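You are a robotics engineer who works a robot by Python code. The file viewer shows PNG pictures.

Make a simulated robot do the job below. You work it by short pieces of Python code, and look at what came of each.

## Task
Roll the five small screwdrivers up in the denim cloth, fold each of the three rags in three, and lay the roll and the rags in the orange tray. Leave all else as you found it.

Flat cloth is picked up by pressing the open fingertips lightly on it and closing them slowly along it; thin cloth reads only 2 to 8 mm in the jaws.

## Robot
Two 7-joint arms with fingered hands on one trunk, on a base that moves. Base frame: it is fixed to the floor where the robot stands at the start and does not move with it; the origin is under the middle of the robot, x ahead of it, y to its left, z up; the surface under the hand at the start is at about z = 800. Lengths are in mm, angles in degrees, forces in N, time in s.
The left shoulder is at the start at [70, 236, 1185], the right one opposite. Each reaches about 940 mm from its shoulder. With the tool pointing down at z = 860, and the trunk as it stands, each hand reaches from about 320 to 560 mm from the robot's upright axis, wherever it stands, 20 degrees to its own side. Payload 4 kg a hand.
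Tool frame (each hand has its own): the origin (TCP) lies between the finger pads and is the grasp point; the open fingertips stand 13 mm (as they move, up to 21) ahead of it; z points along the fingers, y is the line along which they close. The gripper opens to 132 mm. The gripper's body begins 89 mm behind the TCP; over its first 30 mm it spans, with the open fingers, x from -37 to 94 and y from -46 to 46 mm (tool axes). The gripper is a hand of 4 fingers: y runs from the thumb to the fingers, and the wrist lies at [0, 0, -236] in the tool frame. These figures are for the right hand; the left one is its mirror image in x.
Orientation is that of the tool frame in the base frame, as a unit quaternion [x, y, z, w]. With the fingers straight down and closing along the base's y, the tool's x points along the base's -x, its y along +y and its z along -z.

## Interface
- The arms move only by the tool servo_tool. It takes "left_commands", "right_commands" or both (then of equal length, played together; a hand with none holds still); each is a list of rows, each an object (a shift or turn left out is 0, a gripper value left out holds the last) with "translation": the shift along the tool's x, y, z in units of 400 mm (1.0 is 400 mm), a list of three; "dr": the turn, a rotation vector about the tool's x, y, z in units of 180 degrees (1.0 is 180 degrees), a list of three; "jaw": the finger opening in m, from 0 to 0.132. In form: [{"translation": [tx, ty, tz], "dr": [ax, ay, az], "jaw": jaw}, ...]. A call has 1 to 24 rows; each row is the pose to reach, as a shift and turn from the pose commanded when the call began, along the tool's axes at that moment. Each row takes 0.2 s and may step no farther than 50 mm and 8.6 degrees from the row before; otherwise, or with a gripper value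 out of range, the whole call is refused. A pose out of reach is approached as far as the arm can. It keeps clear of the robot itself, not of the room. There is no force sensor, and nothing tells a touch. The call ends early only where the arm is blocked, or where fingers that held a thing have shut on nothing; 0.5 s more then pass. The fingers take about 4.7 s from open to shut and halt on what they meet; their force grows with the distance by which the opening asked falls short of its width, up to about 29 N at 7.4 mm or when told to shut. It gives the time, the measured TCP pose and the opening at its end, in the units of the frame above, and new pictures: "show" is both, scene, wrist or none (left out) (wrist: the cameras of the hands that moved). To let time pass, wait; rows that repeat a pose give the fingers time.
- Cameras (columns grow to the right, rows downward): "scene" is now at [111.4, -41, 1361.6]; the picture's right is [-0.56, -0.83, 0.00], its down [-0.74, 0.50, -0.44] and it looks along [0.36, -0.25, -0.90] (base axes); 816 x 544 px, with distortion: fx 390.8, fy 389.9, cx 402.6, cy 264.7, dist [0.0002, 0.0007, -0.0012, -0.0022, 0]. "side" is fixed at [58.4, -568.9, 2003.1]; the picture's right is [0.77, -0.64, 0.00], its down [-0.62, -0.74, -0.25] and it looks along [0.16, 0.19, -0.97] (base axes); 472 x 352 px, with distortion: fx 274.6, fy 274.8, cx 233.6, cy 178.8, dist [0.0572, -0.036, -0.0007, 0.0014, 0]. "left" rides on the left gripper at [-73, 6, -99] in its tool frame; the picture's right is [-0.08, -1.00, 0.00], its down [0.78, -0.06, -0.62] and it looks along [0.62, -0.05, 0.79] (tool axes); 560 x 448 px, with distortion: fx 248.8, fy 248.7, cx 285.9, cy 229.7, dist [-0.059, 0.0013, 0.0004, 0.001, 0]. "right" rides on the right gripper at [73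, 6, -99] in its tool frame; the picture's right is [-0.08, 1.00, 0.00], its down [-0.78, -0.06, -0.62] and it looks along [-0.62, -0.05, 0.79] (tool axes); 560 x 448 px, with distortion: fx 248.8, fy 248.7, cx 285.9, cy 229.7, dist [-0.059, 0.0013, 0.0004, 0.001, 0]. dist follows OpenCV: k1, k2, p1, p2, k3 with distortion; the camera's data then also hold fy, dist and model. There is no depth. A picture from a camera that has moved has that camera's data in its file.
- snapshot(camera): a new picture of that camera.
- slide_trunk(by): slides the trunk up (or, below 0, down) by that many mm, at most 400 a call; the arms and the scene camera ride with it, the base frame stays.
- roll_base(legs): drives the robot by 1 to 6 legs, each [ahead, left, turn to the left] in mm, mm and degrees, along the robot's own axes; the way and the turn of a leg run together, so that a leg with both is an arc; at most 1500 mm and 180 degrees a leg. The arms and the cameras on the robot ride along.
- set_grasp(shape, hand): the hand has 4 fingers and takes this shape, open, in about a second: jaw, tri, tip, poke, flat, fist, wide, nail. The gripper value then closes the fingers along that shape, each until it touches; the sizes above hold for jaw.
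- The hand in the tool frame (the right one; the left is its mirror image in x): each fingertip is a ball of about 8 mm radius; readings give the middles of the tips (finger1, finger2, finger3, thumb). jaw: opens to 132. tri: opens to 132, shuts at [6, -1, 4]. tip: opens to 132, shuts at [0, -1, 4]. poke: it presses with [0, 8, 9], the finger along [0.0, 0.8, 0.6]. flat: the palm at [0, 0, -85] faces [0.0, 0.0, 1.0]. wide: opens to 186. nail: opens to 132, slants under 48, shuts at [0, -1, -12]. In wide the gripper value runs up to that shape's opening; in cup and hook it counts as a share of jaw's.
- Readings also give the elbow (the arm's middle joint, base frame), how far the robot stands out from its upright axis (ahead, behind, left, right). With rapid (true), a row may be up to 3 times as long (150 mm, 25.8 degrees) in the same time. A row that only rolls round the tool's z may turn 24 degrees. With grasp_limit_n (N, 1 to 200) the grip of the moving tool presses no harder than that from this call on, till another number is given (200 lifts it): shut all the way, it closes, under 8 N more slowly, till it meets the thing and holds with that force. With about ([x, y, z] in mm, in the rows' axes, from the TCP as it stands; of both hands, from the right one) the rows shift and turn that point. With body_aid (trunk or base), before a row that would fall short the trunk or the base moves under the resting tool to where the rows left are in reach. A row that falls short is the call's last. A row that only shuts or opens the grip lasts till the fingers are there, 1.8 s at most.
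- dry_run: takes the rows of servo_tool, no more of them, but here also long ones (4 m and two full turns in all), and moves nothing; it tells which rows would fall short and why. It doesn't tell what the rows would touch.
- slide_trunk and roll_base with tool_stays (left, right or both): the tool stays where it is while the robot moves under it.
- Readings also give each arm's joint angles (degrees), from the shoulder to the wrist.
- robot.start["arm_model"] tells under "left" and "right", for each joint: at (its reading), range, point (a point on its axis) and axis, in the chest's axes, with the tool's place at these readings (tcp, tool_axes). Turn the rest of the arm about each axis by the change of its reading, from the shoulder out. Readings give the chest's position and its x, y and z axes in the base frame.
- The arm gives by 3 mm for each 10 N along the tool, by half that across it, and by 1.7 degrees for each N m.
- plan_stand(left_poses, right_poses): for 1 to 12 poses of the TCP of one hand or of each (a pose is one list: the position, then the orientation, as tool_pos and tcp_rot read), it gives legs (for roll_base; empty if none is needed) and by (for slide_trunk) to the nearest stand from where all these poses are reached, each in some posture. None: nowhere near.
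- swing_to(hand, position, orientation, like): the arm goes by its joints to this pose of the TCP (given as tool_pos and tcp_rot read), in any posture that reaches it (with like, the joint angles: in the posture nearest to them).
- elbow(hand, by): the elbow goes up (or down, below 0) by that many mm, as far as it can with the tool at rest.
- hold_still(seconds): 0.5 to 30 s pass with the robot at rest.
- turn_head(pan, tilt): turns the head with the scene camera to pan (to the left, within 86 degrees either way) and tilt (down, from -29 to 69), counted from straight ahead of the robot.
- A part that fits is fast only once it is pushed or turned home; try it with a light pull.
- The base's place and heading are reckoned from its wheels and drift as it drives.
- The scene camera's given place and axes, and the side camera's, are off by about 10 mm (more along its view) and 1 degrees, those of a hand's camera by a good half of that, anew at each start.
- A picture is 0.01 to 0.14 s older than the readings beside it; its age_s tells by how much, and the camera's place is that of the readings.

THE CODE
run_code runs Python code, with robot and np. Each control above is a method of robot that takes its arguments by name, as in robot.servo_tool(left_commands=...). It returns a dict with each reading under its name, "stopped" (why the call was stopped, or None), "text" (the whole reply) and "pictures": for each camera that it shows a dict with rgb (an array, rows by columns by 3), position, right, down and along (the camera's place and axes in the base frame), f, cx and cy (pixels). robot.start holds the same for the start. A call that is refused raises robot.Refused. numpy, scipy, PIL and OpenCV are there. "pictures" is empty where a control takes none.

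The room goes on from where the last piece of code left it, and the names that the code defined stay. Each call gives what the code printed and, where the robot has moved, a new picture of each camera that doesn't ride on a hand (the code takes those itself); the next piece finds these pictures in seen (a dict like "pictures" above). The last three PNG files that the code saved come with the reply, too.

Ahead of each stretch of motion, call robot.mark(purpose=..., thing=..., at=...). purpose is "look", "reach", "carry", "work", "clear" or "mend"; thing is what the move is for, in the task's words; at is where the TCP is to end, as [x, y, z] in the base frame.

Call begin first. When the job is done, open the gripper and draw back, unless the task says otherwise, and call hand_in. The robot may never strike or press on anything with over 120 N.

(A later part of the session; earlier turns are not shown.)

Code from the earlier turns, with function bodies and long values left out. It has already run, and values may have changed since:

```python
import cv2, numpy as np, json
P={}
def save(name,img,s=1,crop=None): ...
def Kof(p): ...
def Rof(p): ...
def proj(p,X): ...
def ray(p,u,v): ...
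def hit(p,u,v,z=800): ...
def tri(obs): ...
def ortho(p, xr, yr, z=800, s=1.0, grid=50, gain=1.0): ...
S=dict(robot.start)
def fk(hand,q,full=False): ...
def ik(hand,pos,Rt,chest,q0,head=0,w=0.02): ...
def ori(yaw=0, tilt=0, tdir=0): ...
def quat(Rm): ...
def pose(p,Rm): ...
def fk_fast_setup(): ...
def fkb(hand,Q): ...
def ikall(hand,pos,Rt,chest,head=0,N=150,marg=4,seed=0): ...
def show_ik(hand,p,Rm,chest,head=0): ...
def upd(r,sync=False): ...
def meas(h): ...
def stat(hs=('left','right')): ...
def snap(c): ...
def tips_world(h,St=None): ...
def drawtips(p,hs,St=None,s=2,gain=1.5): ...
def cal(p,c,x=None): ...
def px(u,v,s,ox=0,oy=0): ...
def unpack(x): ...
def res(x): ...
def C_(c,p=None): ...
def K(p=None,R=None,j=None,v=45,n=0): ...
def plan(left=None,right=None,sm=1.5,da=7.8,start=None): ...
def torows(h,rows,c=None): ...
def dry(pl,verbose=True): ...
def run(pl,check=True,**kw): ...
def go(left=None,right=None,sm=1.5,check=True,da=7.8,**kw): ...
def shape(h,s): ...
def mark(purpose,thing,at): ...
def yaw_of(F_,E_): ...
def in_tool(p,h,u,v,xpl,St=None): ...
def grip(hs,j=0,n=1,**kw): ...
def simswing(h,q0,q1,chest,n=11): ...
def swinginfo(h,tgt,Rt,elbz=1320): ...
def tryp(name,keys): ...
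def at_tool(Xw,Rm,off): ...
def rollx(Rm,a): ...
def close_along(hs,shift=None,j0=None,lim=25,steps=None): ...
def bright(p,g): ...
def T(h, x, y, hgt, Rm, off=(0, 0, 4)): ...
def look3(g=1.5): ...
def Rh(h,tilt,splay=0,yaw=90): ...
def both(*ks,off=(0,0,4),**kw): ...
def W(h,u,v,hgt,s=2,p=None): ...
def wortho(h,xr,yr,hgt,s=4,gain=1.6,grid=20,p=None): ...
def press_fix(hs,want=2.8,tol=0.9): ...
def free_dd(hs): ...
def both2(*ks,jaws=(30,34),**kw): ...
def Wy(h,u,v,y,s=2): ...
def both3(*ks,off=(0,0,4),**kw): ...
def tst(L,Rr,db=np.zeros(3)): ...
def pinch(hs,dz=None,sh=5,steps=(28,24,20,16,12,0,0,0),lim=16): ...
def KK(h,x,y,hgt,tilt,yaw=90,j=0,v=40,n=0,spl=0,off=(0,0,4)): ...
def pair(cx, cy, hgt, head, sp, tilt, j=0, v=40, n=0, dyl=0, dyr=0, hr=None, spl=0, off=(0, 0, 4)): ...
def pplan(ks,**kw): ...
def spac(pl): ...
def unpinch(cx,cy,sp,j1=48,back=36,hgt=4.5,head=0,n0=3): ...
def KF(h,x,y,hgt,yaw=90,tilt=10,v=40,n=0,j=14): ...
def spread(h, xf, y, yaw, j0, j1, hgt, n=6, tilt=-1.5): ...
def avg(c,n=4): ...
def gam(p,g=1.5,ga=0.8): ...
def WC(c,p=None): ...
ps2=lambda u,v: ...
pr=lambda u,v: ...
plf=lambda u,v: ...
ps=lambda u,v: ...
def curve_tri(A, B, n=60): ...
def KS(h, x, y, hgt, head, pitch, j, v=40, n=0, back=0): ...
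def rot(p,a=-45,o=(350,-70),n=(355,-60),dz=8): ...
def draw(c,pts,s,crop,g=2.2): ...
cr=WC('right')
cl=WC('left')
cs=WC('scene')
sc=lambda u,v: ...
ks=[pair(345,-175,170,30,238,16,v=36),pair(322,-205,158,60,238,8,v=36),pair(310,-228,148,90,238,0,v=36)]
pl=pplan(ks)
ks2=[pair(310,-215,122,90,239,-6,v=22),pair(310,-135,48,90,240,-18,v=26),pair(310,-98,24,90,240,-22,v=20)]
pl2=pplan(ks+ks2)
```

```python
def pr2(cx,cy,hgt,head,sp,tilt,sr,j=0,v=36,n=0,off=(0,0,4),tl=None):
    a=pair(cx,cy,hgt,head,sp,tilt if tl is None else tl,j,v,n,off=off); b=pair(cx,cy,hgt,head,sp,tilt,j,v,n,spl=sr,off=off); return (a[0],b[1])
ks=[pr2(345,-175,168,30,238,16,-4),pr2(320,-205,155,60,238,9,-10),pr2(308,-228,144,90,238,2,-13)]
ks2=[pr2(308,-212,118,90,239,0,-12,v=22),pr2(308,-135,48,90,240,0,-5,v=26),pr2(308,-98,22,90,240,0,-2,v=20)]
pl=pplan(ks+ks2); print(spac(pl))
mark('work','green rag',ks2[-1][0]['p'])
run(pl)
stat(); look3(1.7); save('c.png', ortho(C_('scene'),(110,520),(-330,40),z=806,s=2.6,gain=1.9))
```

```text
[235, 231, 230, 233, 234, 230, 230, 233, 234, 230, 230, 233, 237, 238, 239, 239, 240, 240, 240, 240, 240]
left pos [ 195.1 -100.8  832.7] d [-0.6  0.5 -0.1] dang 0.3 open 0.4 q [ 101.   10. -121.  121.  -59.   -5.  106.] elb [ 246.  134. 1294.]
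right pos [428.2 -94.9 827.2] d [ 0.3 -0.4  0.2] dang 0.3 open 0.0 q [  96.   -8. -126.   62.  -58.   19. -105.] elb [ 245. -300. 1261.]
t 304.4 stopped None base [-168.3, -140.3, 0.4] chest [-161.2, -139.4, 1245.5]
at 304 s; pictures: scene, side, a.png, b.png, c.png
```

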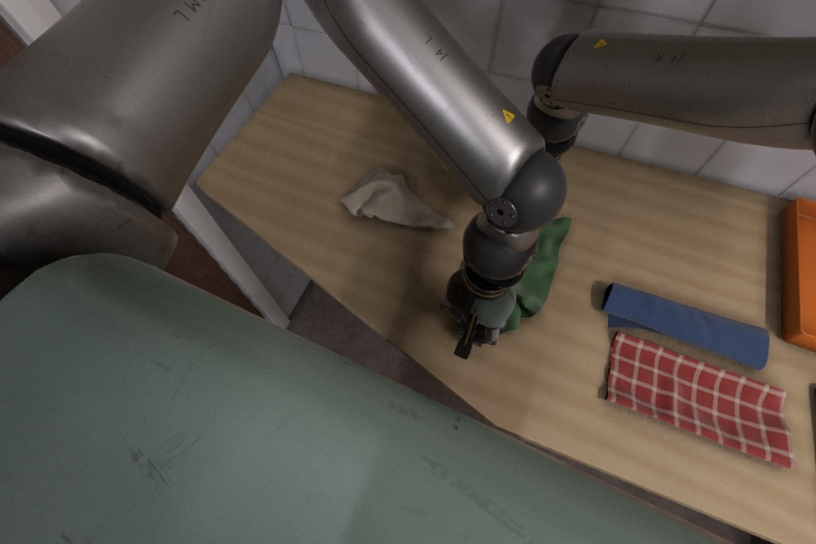

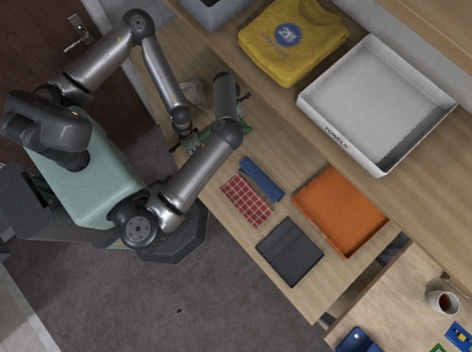

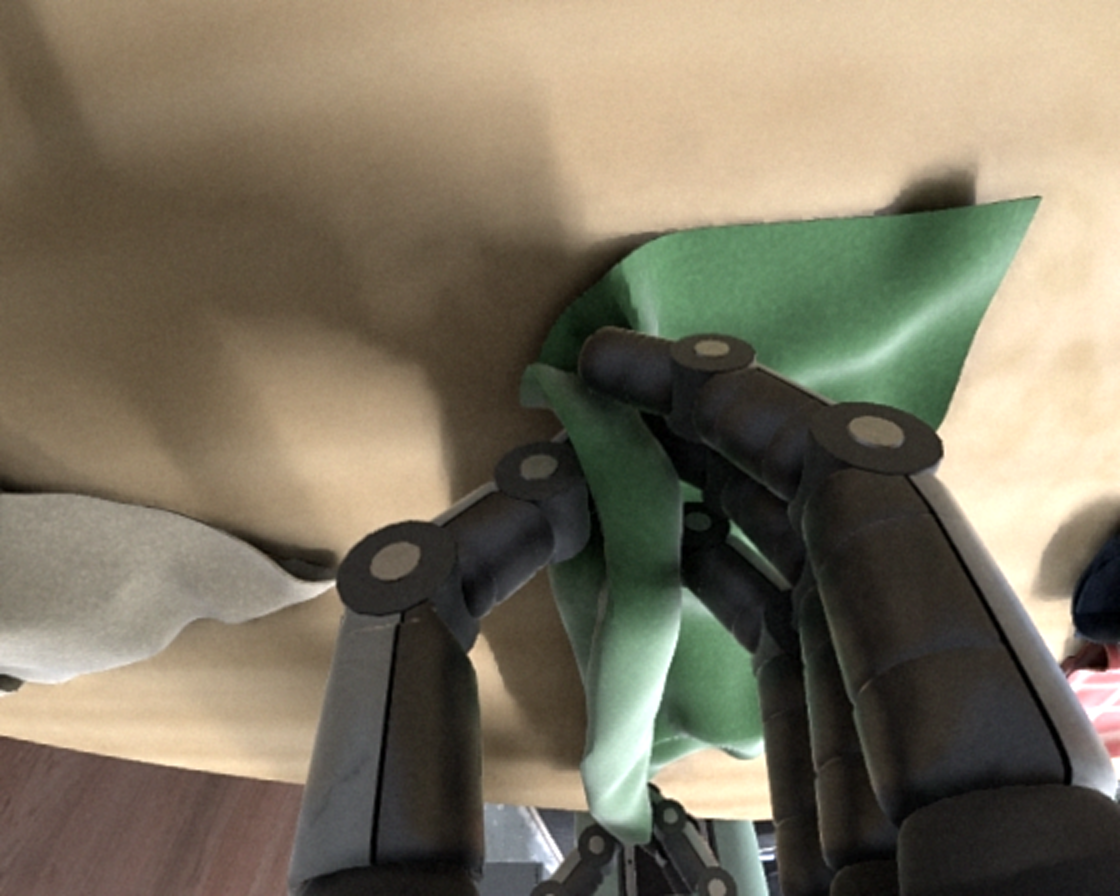

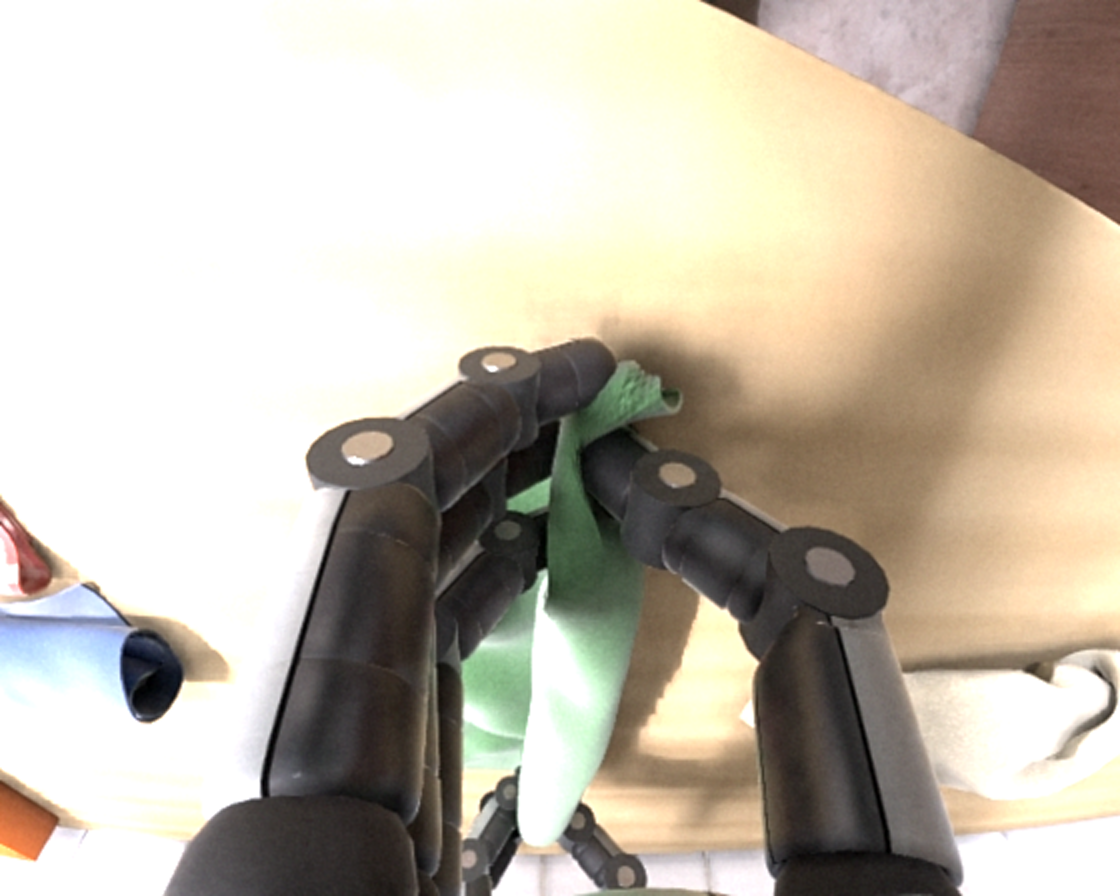

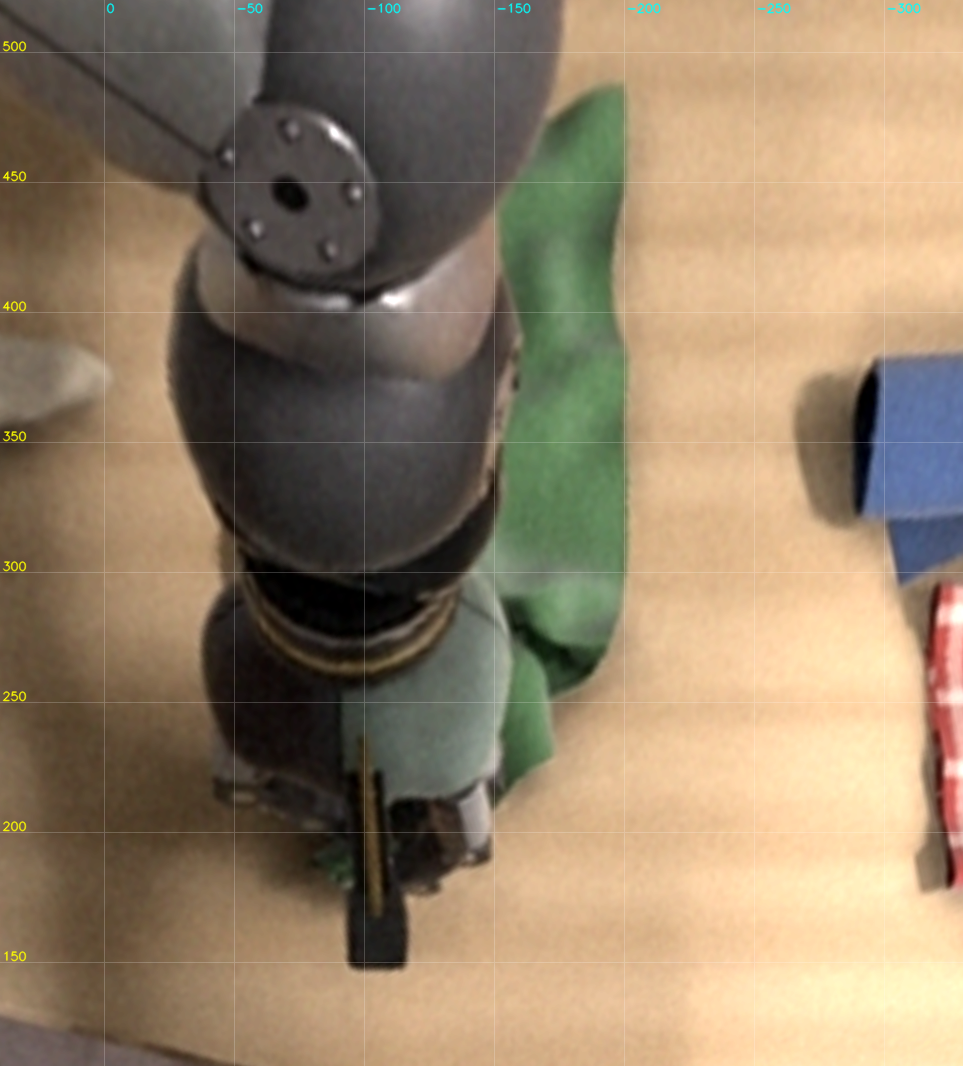

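```python
ks=[pr2(308,-98,20,90,240,0,-2,j=22,n=3),pr2(308,-90,24,90,240,0,-2,j=44,n=4),pr2(308,-90,60,90,240,0,-2,j=50,v=22),pr2(308,-130,110,80,236,0,-8,j=50,v=36)]
mark('clear','green rag',ks[-1][0]['p'])
try: run(pplan(ks,sm=1.0))
except RuntimeError as e: print(e)
stat(); look3(1.6); save('c.png', np.hstack([wortho('left',(130,520),(-260,20),0,s=2.4,gain=1.5),wortho('right',(130,520),(-260,20),0,s=2.4,gain=1.9)]))
```

```text
left pos [ 199.8 -113.1  921.2] d [ 0.3 -0.3  0.4] dang 0.3 open 48.3 q [ 111.   12. -114.  125.  -63.    7.  100.] elb [ 230.  139. 1360.]
right pos [ 424.2 -147.7  915.8] d [ 0.5 -0.8  0.8] dang 0.3 open 49.0 q [ 106.    4. -119.   83.  -64.   11.  -91.] elb [ 244. -373. 1329.]
t 308.7 stopped None base [-168.3, -140.3, 0.4] chest [-161.0, -139.5, 1246.4]
at 309 s; pictures: scene, side, a.png, b.png, c.png
```

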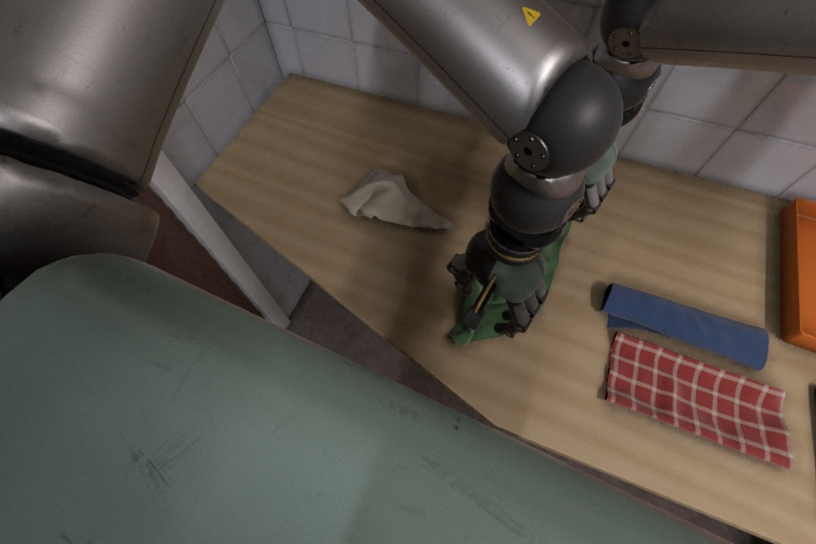

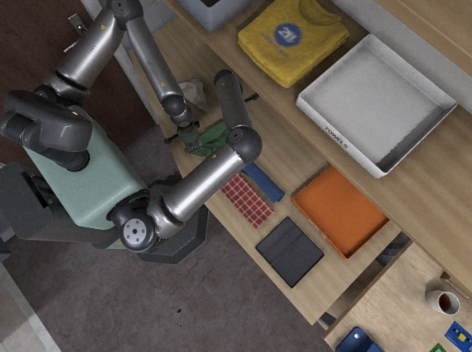

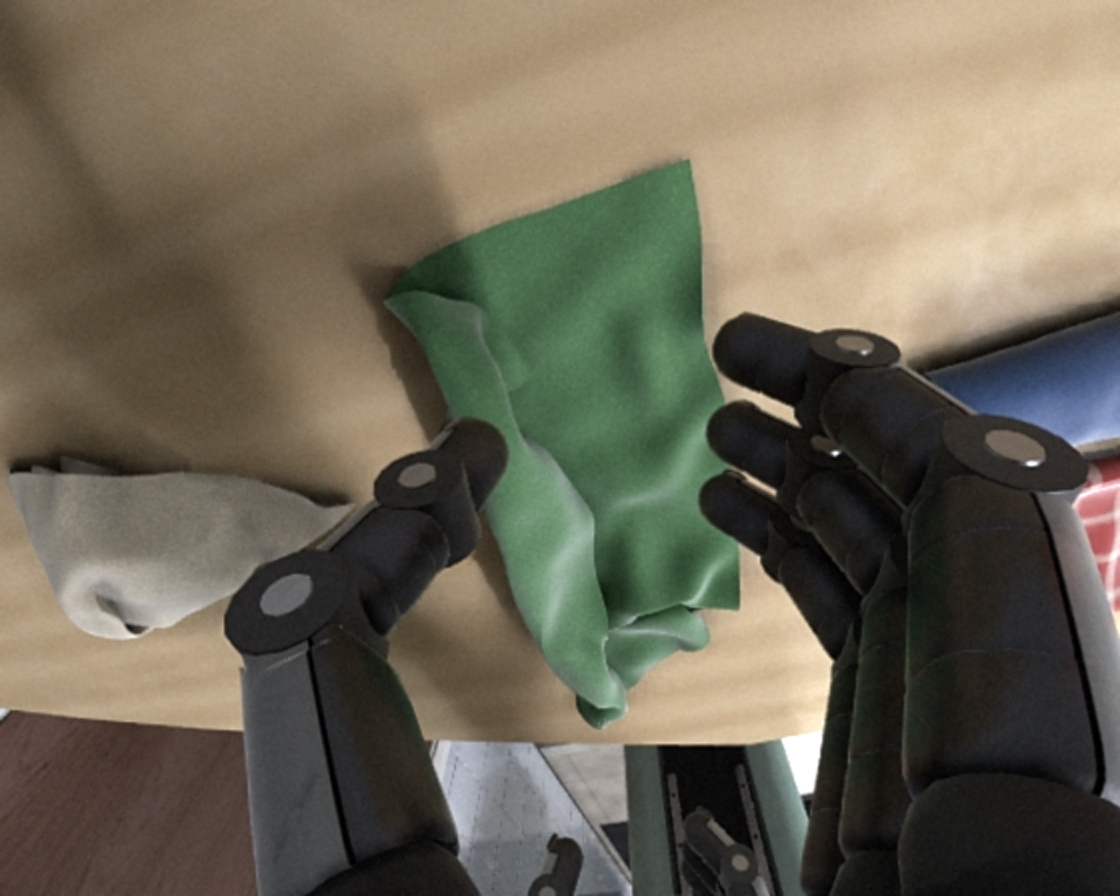

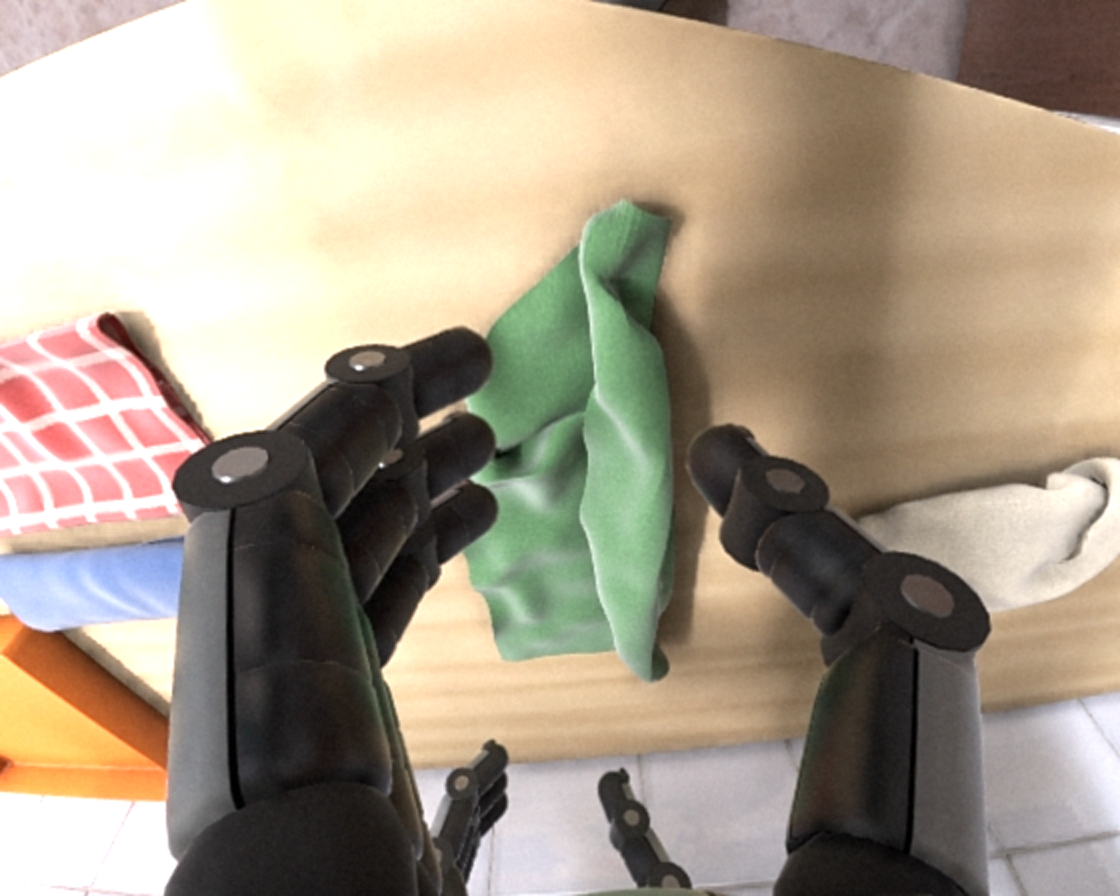

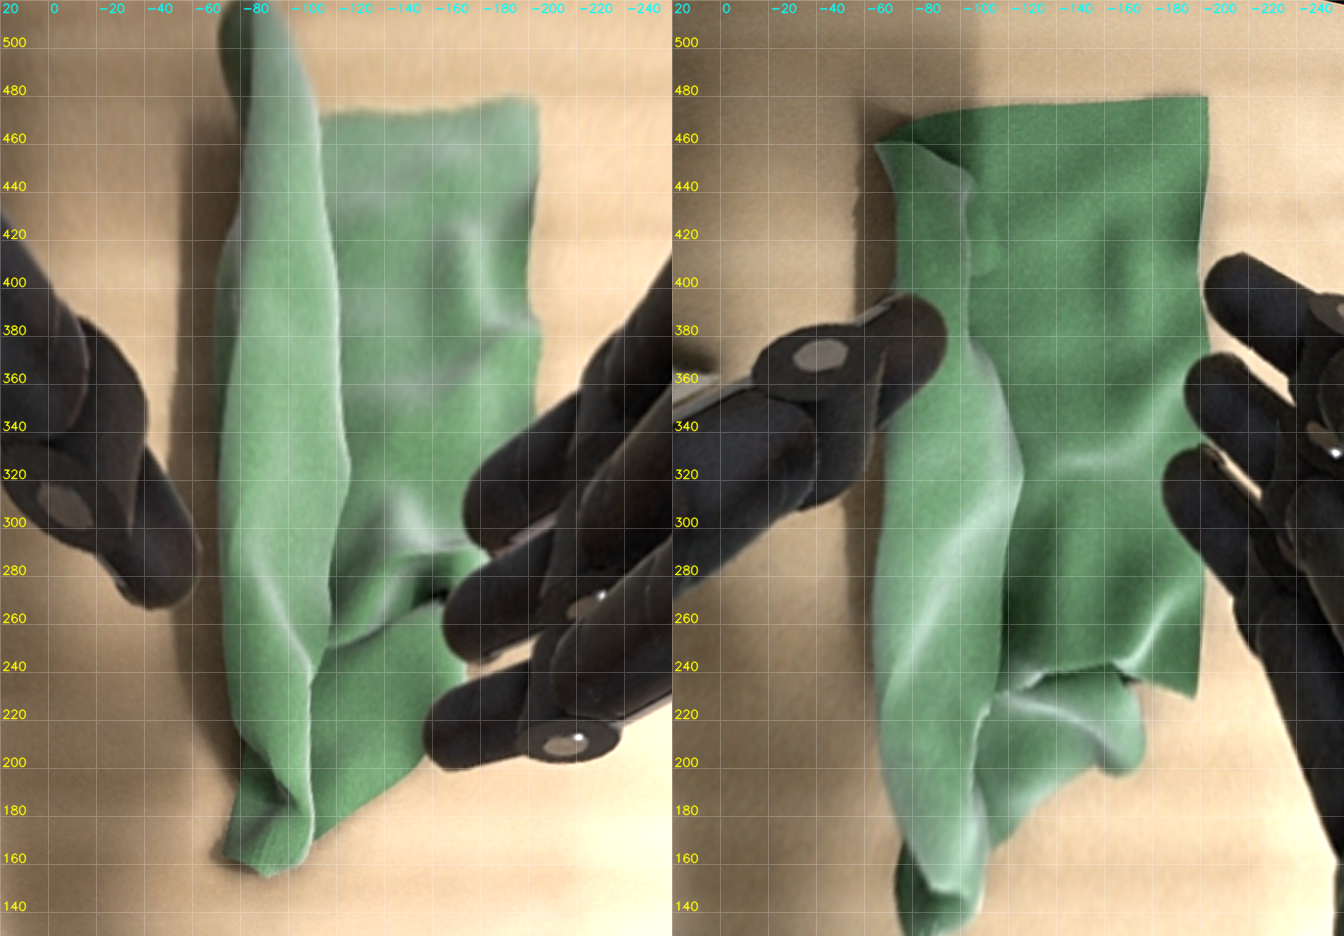

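```python
for c in('left','right'): avg(c,4)
cr=WC('right'); cl=WC('left')
pr=lambda u,v:(cr,*px(u,v,2)); plf=lambda u,v:(cl,*px(u,v,2))
print('crest far',tri([pr(387,300),plf(655,680)]))
print('edge mid',tri([pr(592,522),plf(581,517)]))
print('edge kink',tri([pr(606,638),plf(598,388)]))
print('near end',tri([pr(600,728),plf(625,201)]))
save('a.png',gam(P['right'],1.7),7,crop=(230,230,385,375))
save('b.png',gam(P['left'],1.3),7,crop=(215,90,355,260))
snap('side'); save('c.png',gam(P['scene'],2.0),7,crop=(435,260,565,360))
```

```text
crest far (array([463.8, -83.3, 836.1]), array([3., 3.]))
edge mid (array([ 321.4, -125. ,  806.4]), array([0.1, 0.1]))
edge kink (array([ 233. , -110.2,  811.2]), array([2.3, 2.3]))
near end (array([152.1, -90.6, 821.1]), array([1.3, 1.3]))
at 309 s; pictures: a.png, b.png, c.png
```

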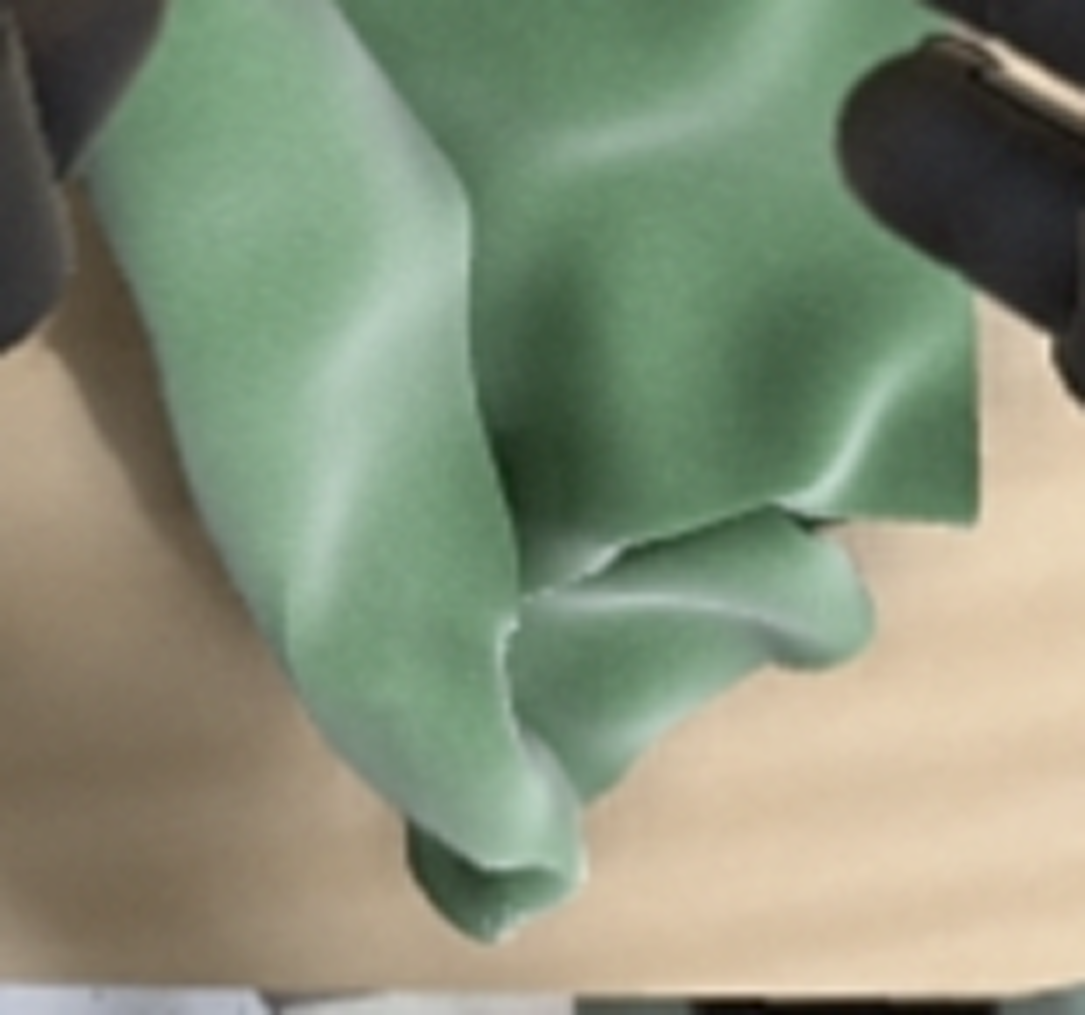

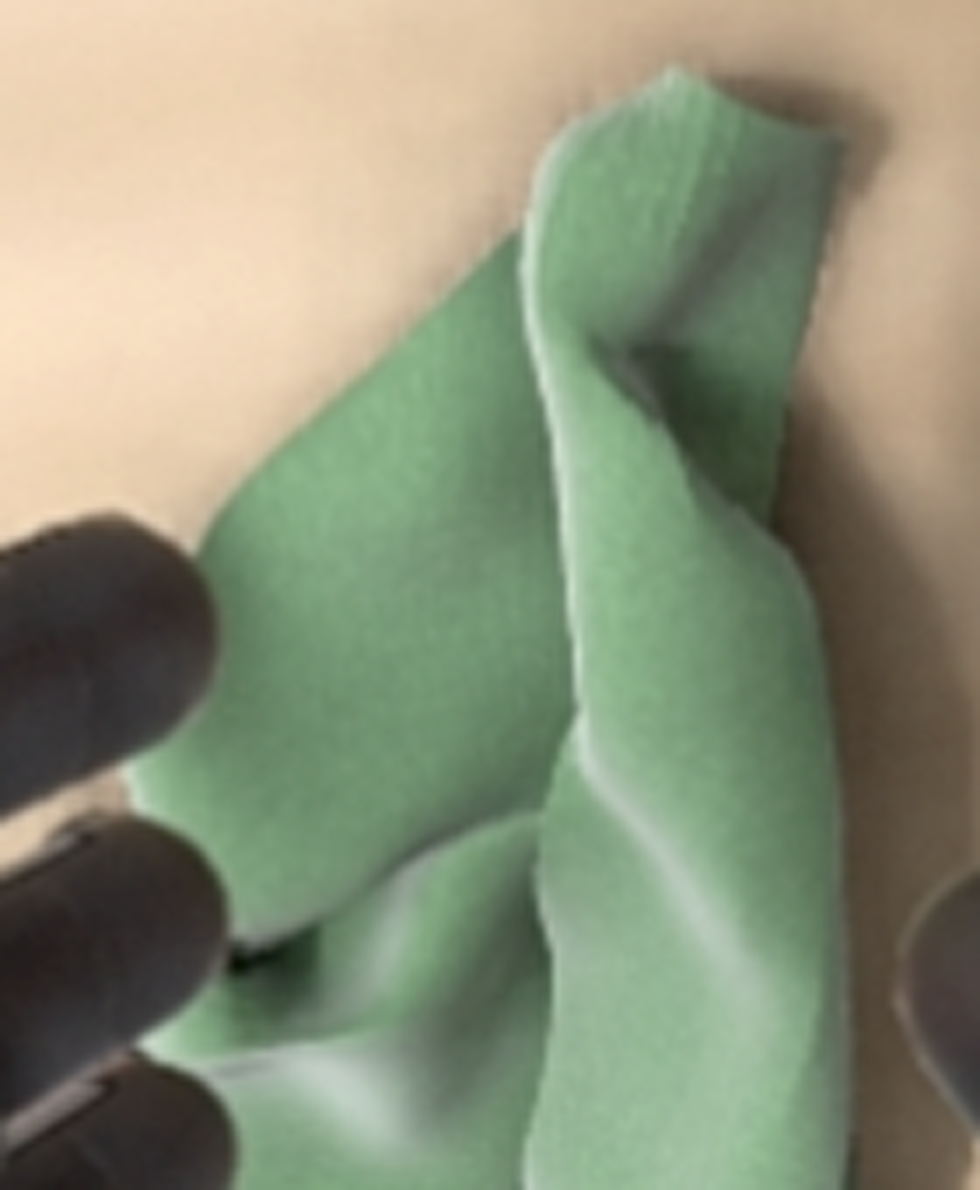

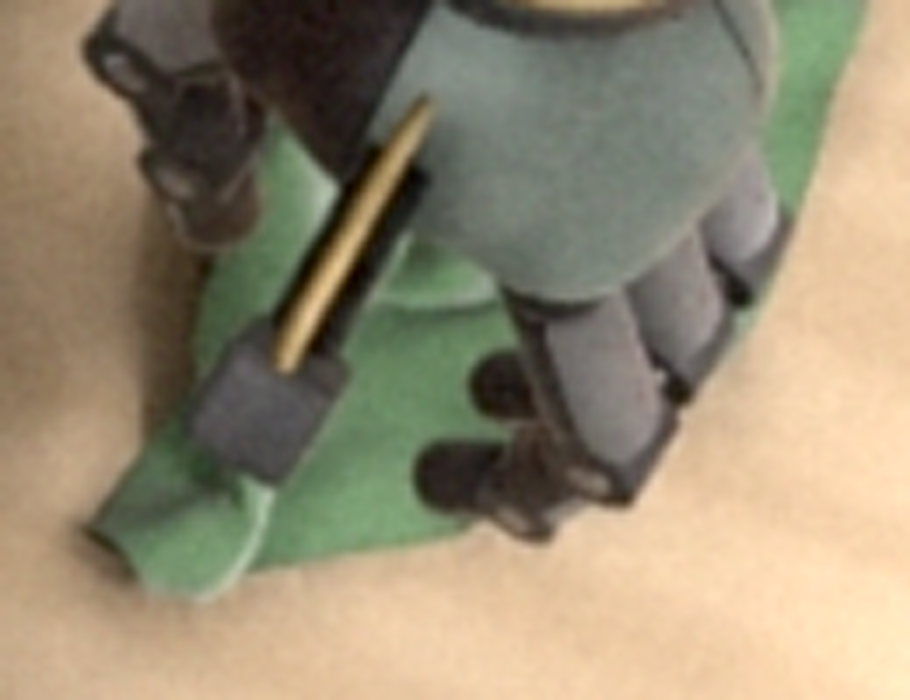

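```python
L=[KF('left',207,-147,45,150,j=16),KF('left',208,-147,20,150,v=20),KF('left',208,-147,3.5,150,v=9),KF('left',208,-147,3.5,150,n=0.5),KF('left',160,-161,3.5,126,v=13)]
Rr=[KF('right',372,-172,45,160,j=16),KF('right',370,-172,20,160,v=20),KF('right',370,-172,5,160,v=9),KF('right',370,-172,5,160),KF('right',370,-172,5,160)]
pl=plan(L,Rr,sm=1.0); print(spac(pl))
mark('work','green rag',L[-1]['p'])
run(pl); stat(); look3(1.6); save('c.png', np.hstack([wortho('left',(110,400),(-260,20),0,s=2.4,gain=1.5),wortho('right',(110,400),(-260,20),0,s=2.4,gain=1.9)]))
```

```text
[225, 202, 179, 164, 162, 162, 162, 167, 177, 188, 198, 203]
left pos [ 180.1 -156.4  818.9] d [ 0.4 -0.9  0.9] dang 0.2 open 12.9 q [ 102.  -10. -122.  116.  -64.   -8.   68.] elb [ 237.   12. 1296.]
right pos [ 374.6 -155.5  814.9] d [-0.5 -1.   1.2] dang 0.1 open 12.9 q [  94.   15. -118.   90.  -53.    2.  -84.] elb [ 248. -437. 1252.]
t 311.5 stopped None base [-168.3, -140.3, 0.4] chest [-161.8, -140.4, 1244.7]
at 311 s; pictures: scene, side, a.png, b.png, c.png
```

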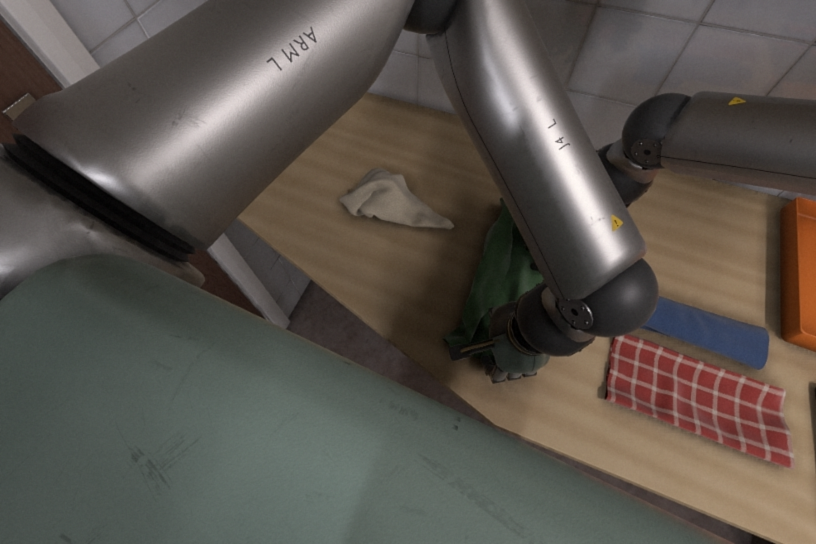

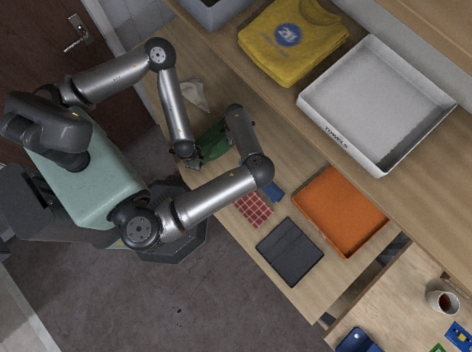

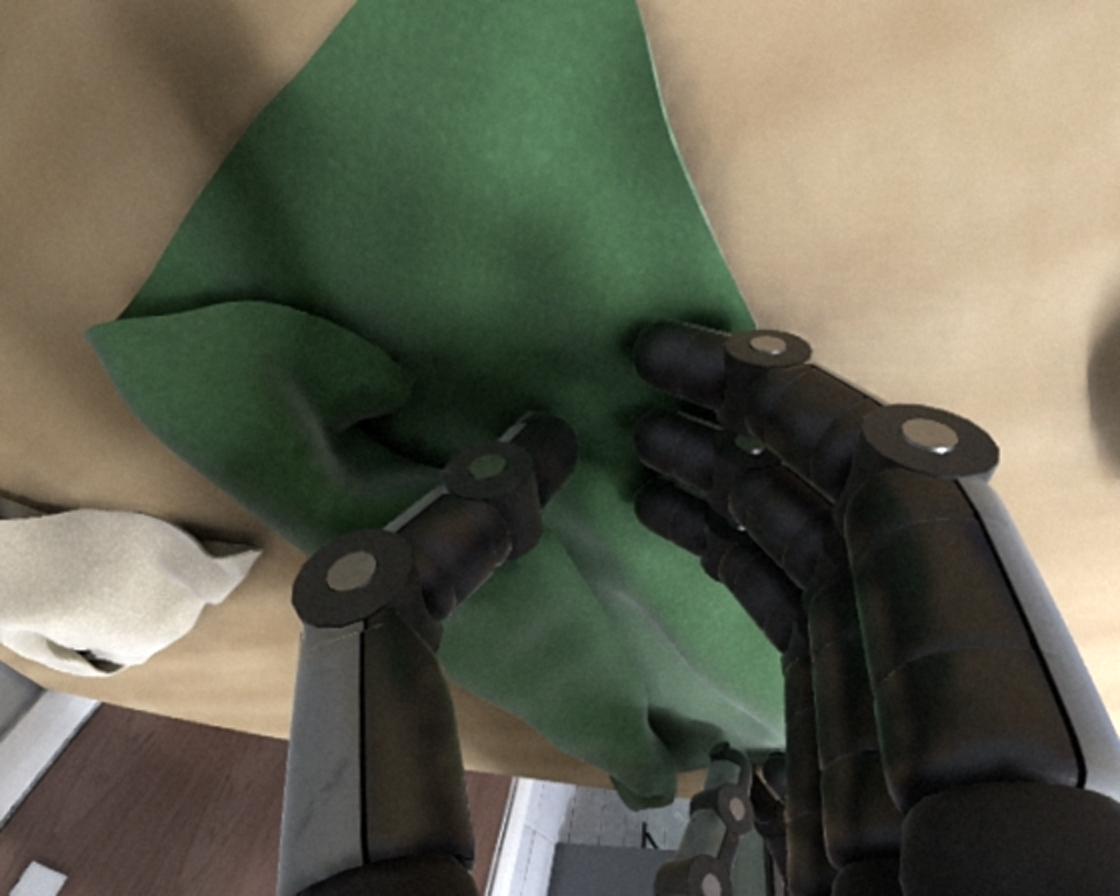

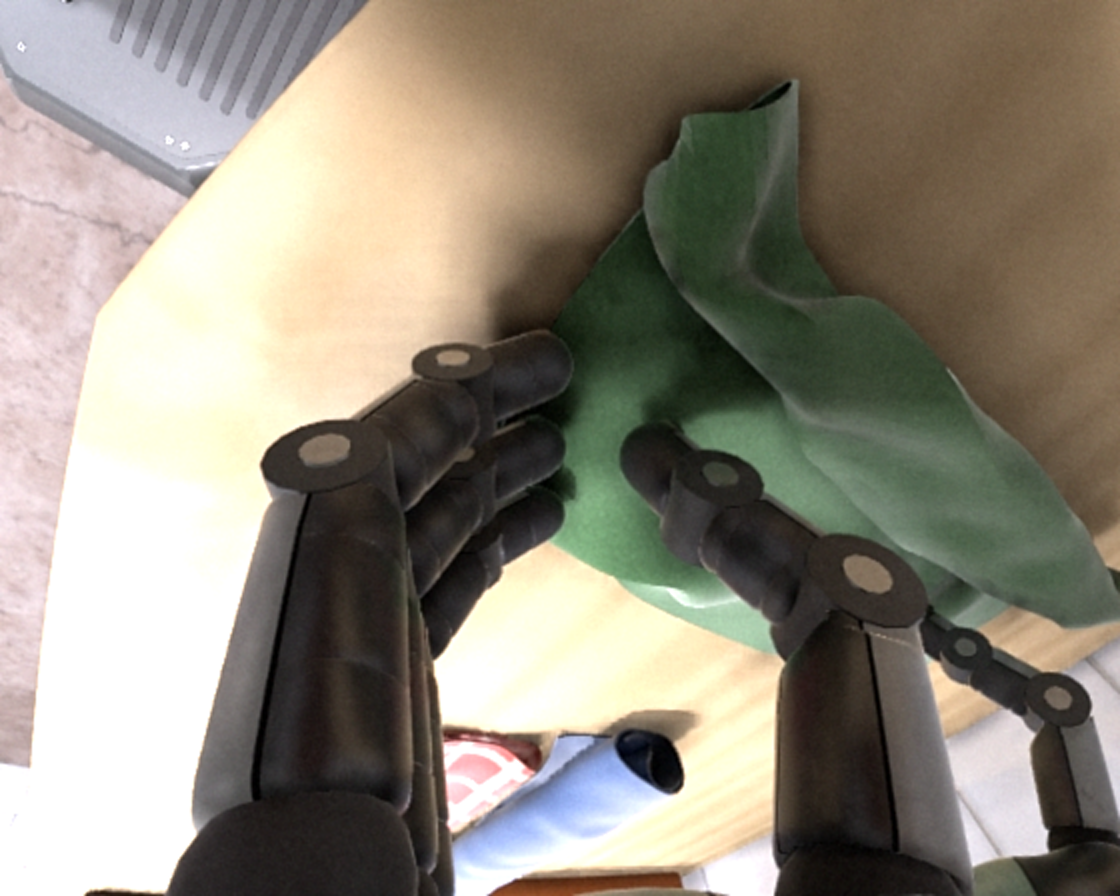

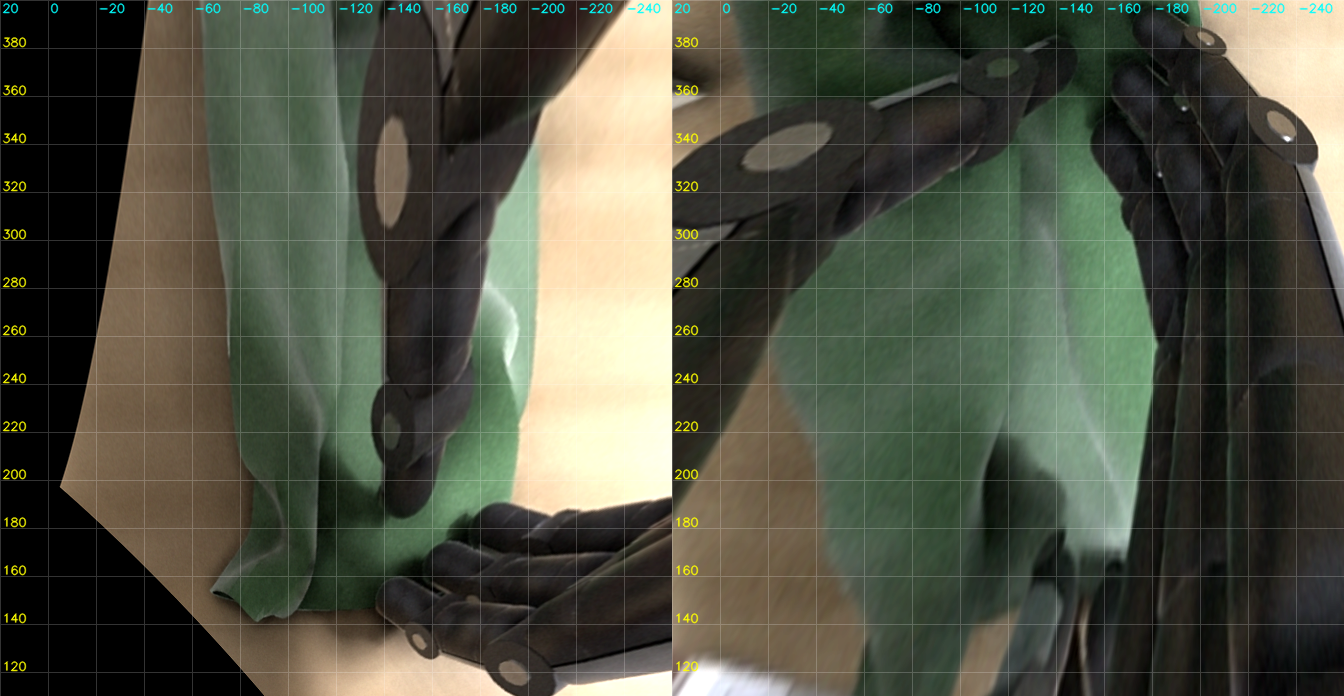

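```python
def KW(h,x,y,hgt,yaw,tilt,j,v=30,n=0): return KK(h,x,y,hgt,tilt,yaw,j,v,n,0,(0,j/2+8,5))
L=[KW('left',163,-162,24,132,9,30,14),KW('left',178,-150,42,178,8,84,20,8),KW('left',178,-136,12,180,8,84,16),KW('left',180,-100,12,180,8,84,14),KW('left',196,-52,14,180,6,84,16),KW('left',290,-40,14,180,6,84,22)]
pl=plan(L,sm=1.0); print(len(pl['left']),dry(pl))
mark('work','green rag',L[-1]['p'])
run(plan(L[:5],sm=1.0)); stat(); look3(1.6); save('c.png', np.hstack([wortho('left',(110,500),(-240,40),0,s=2.4,gain=1.5),wortho('right',(110,500),(-240,40),0,s=2.4,gain=1.9)]))
```

```text
23 True
left pos [203.2  -6.2 831.3] d [-0.5 -0.1  0.3] dang 0.1 open 81.3 q [ 102.   21. -125.  125.  -64.   -7.   99.] elb [ 233.  197. 1295.]
right pos [ 374.7 -155.2  815.1] d [-0.4 -0.7  1.4] dang 0.1 open 13.7 q [  94.   15. -118.   90.  -53.    2.  -84.] elb [ 248. -437. 1253.]
t 315.8 stopped None base [-168.3, -140.3, 0.3] chest [-161.5, -139.6, 1245.9]
at 316 s; pictures: scene, side, a.png, b.png, c.png
```

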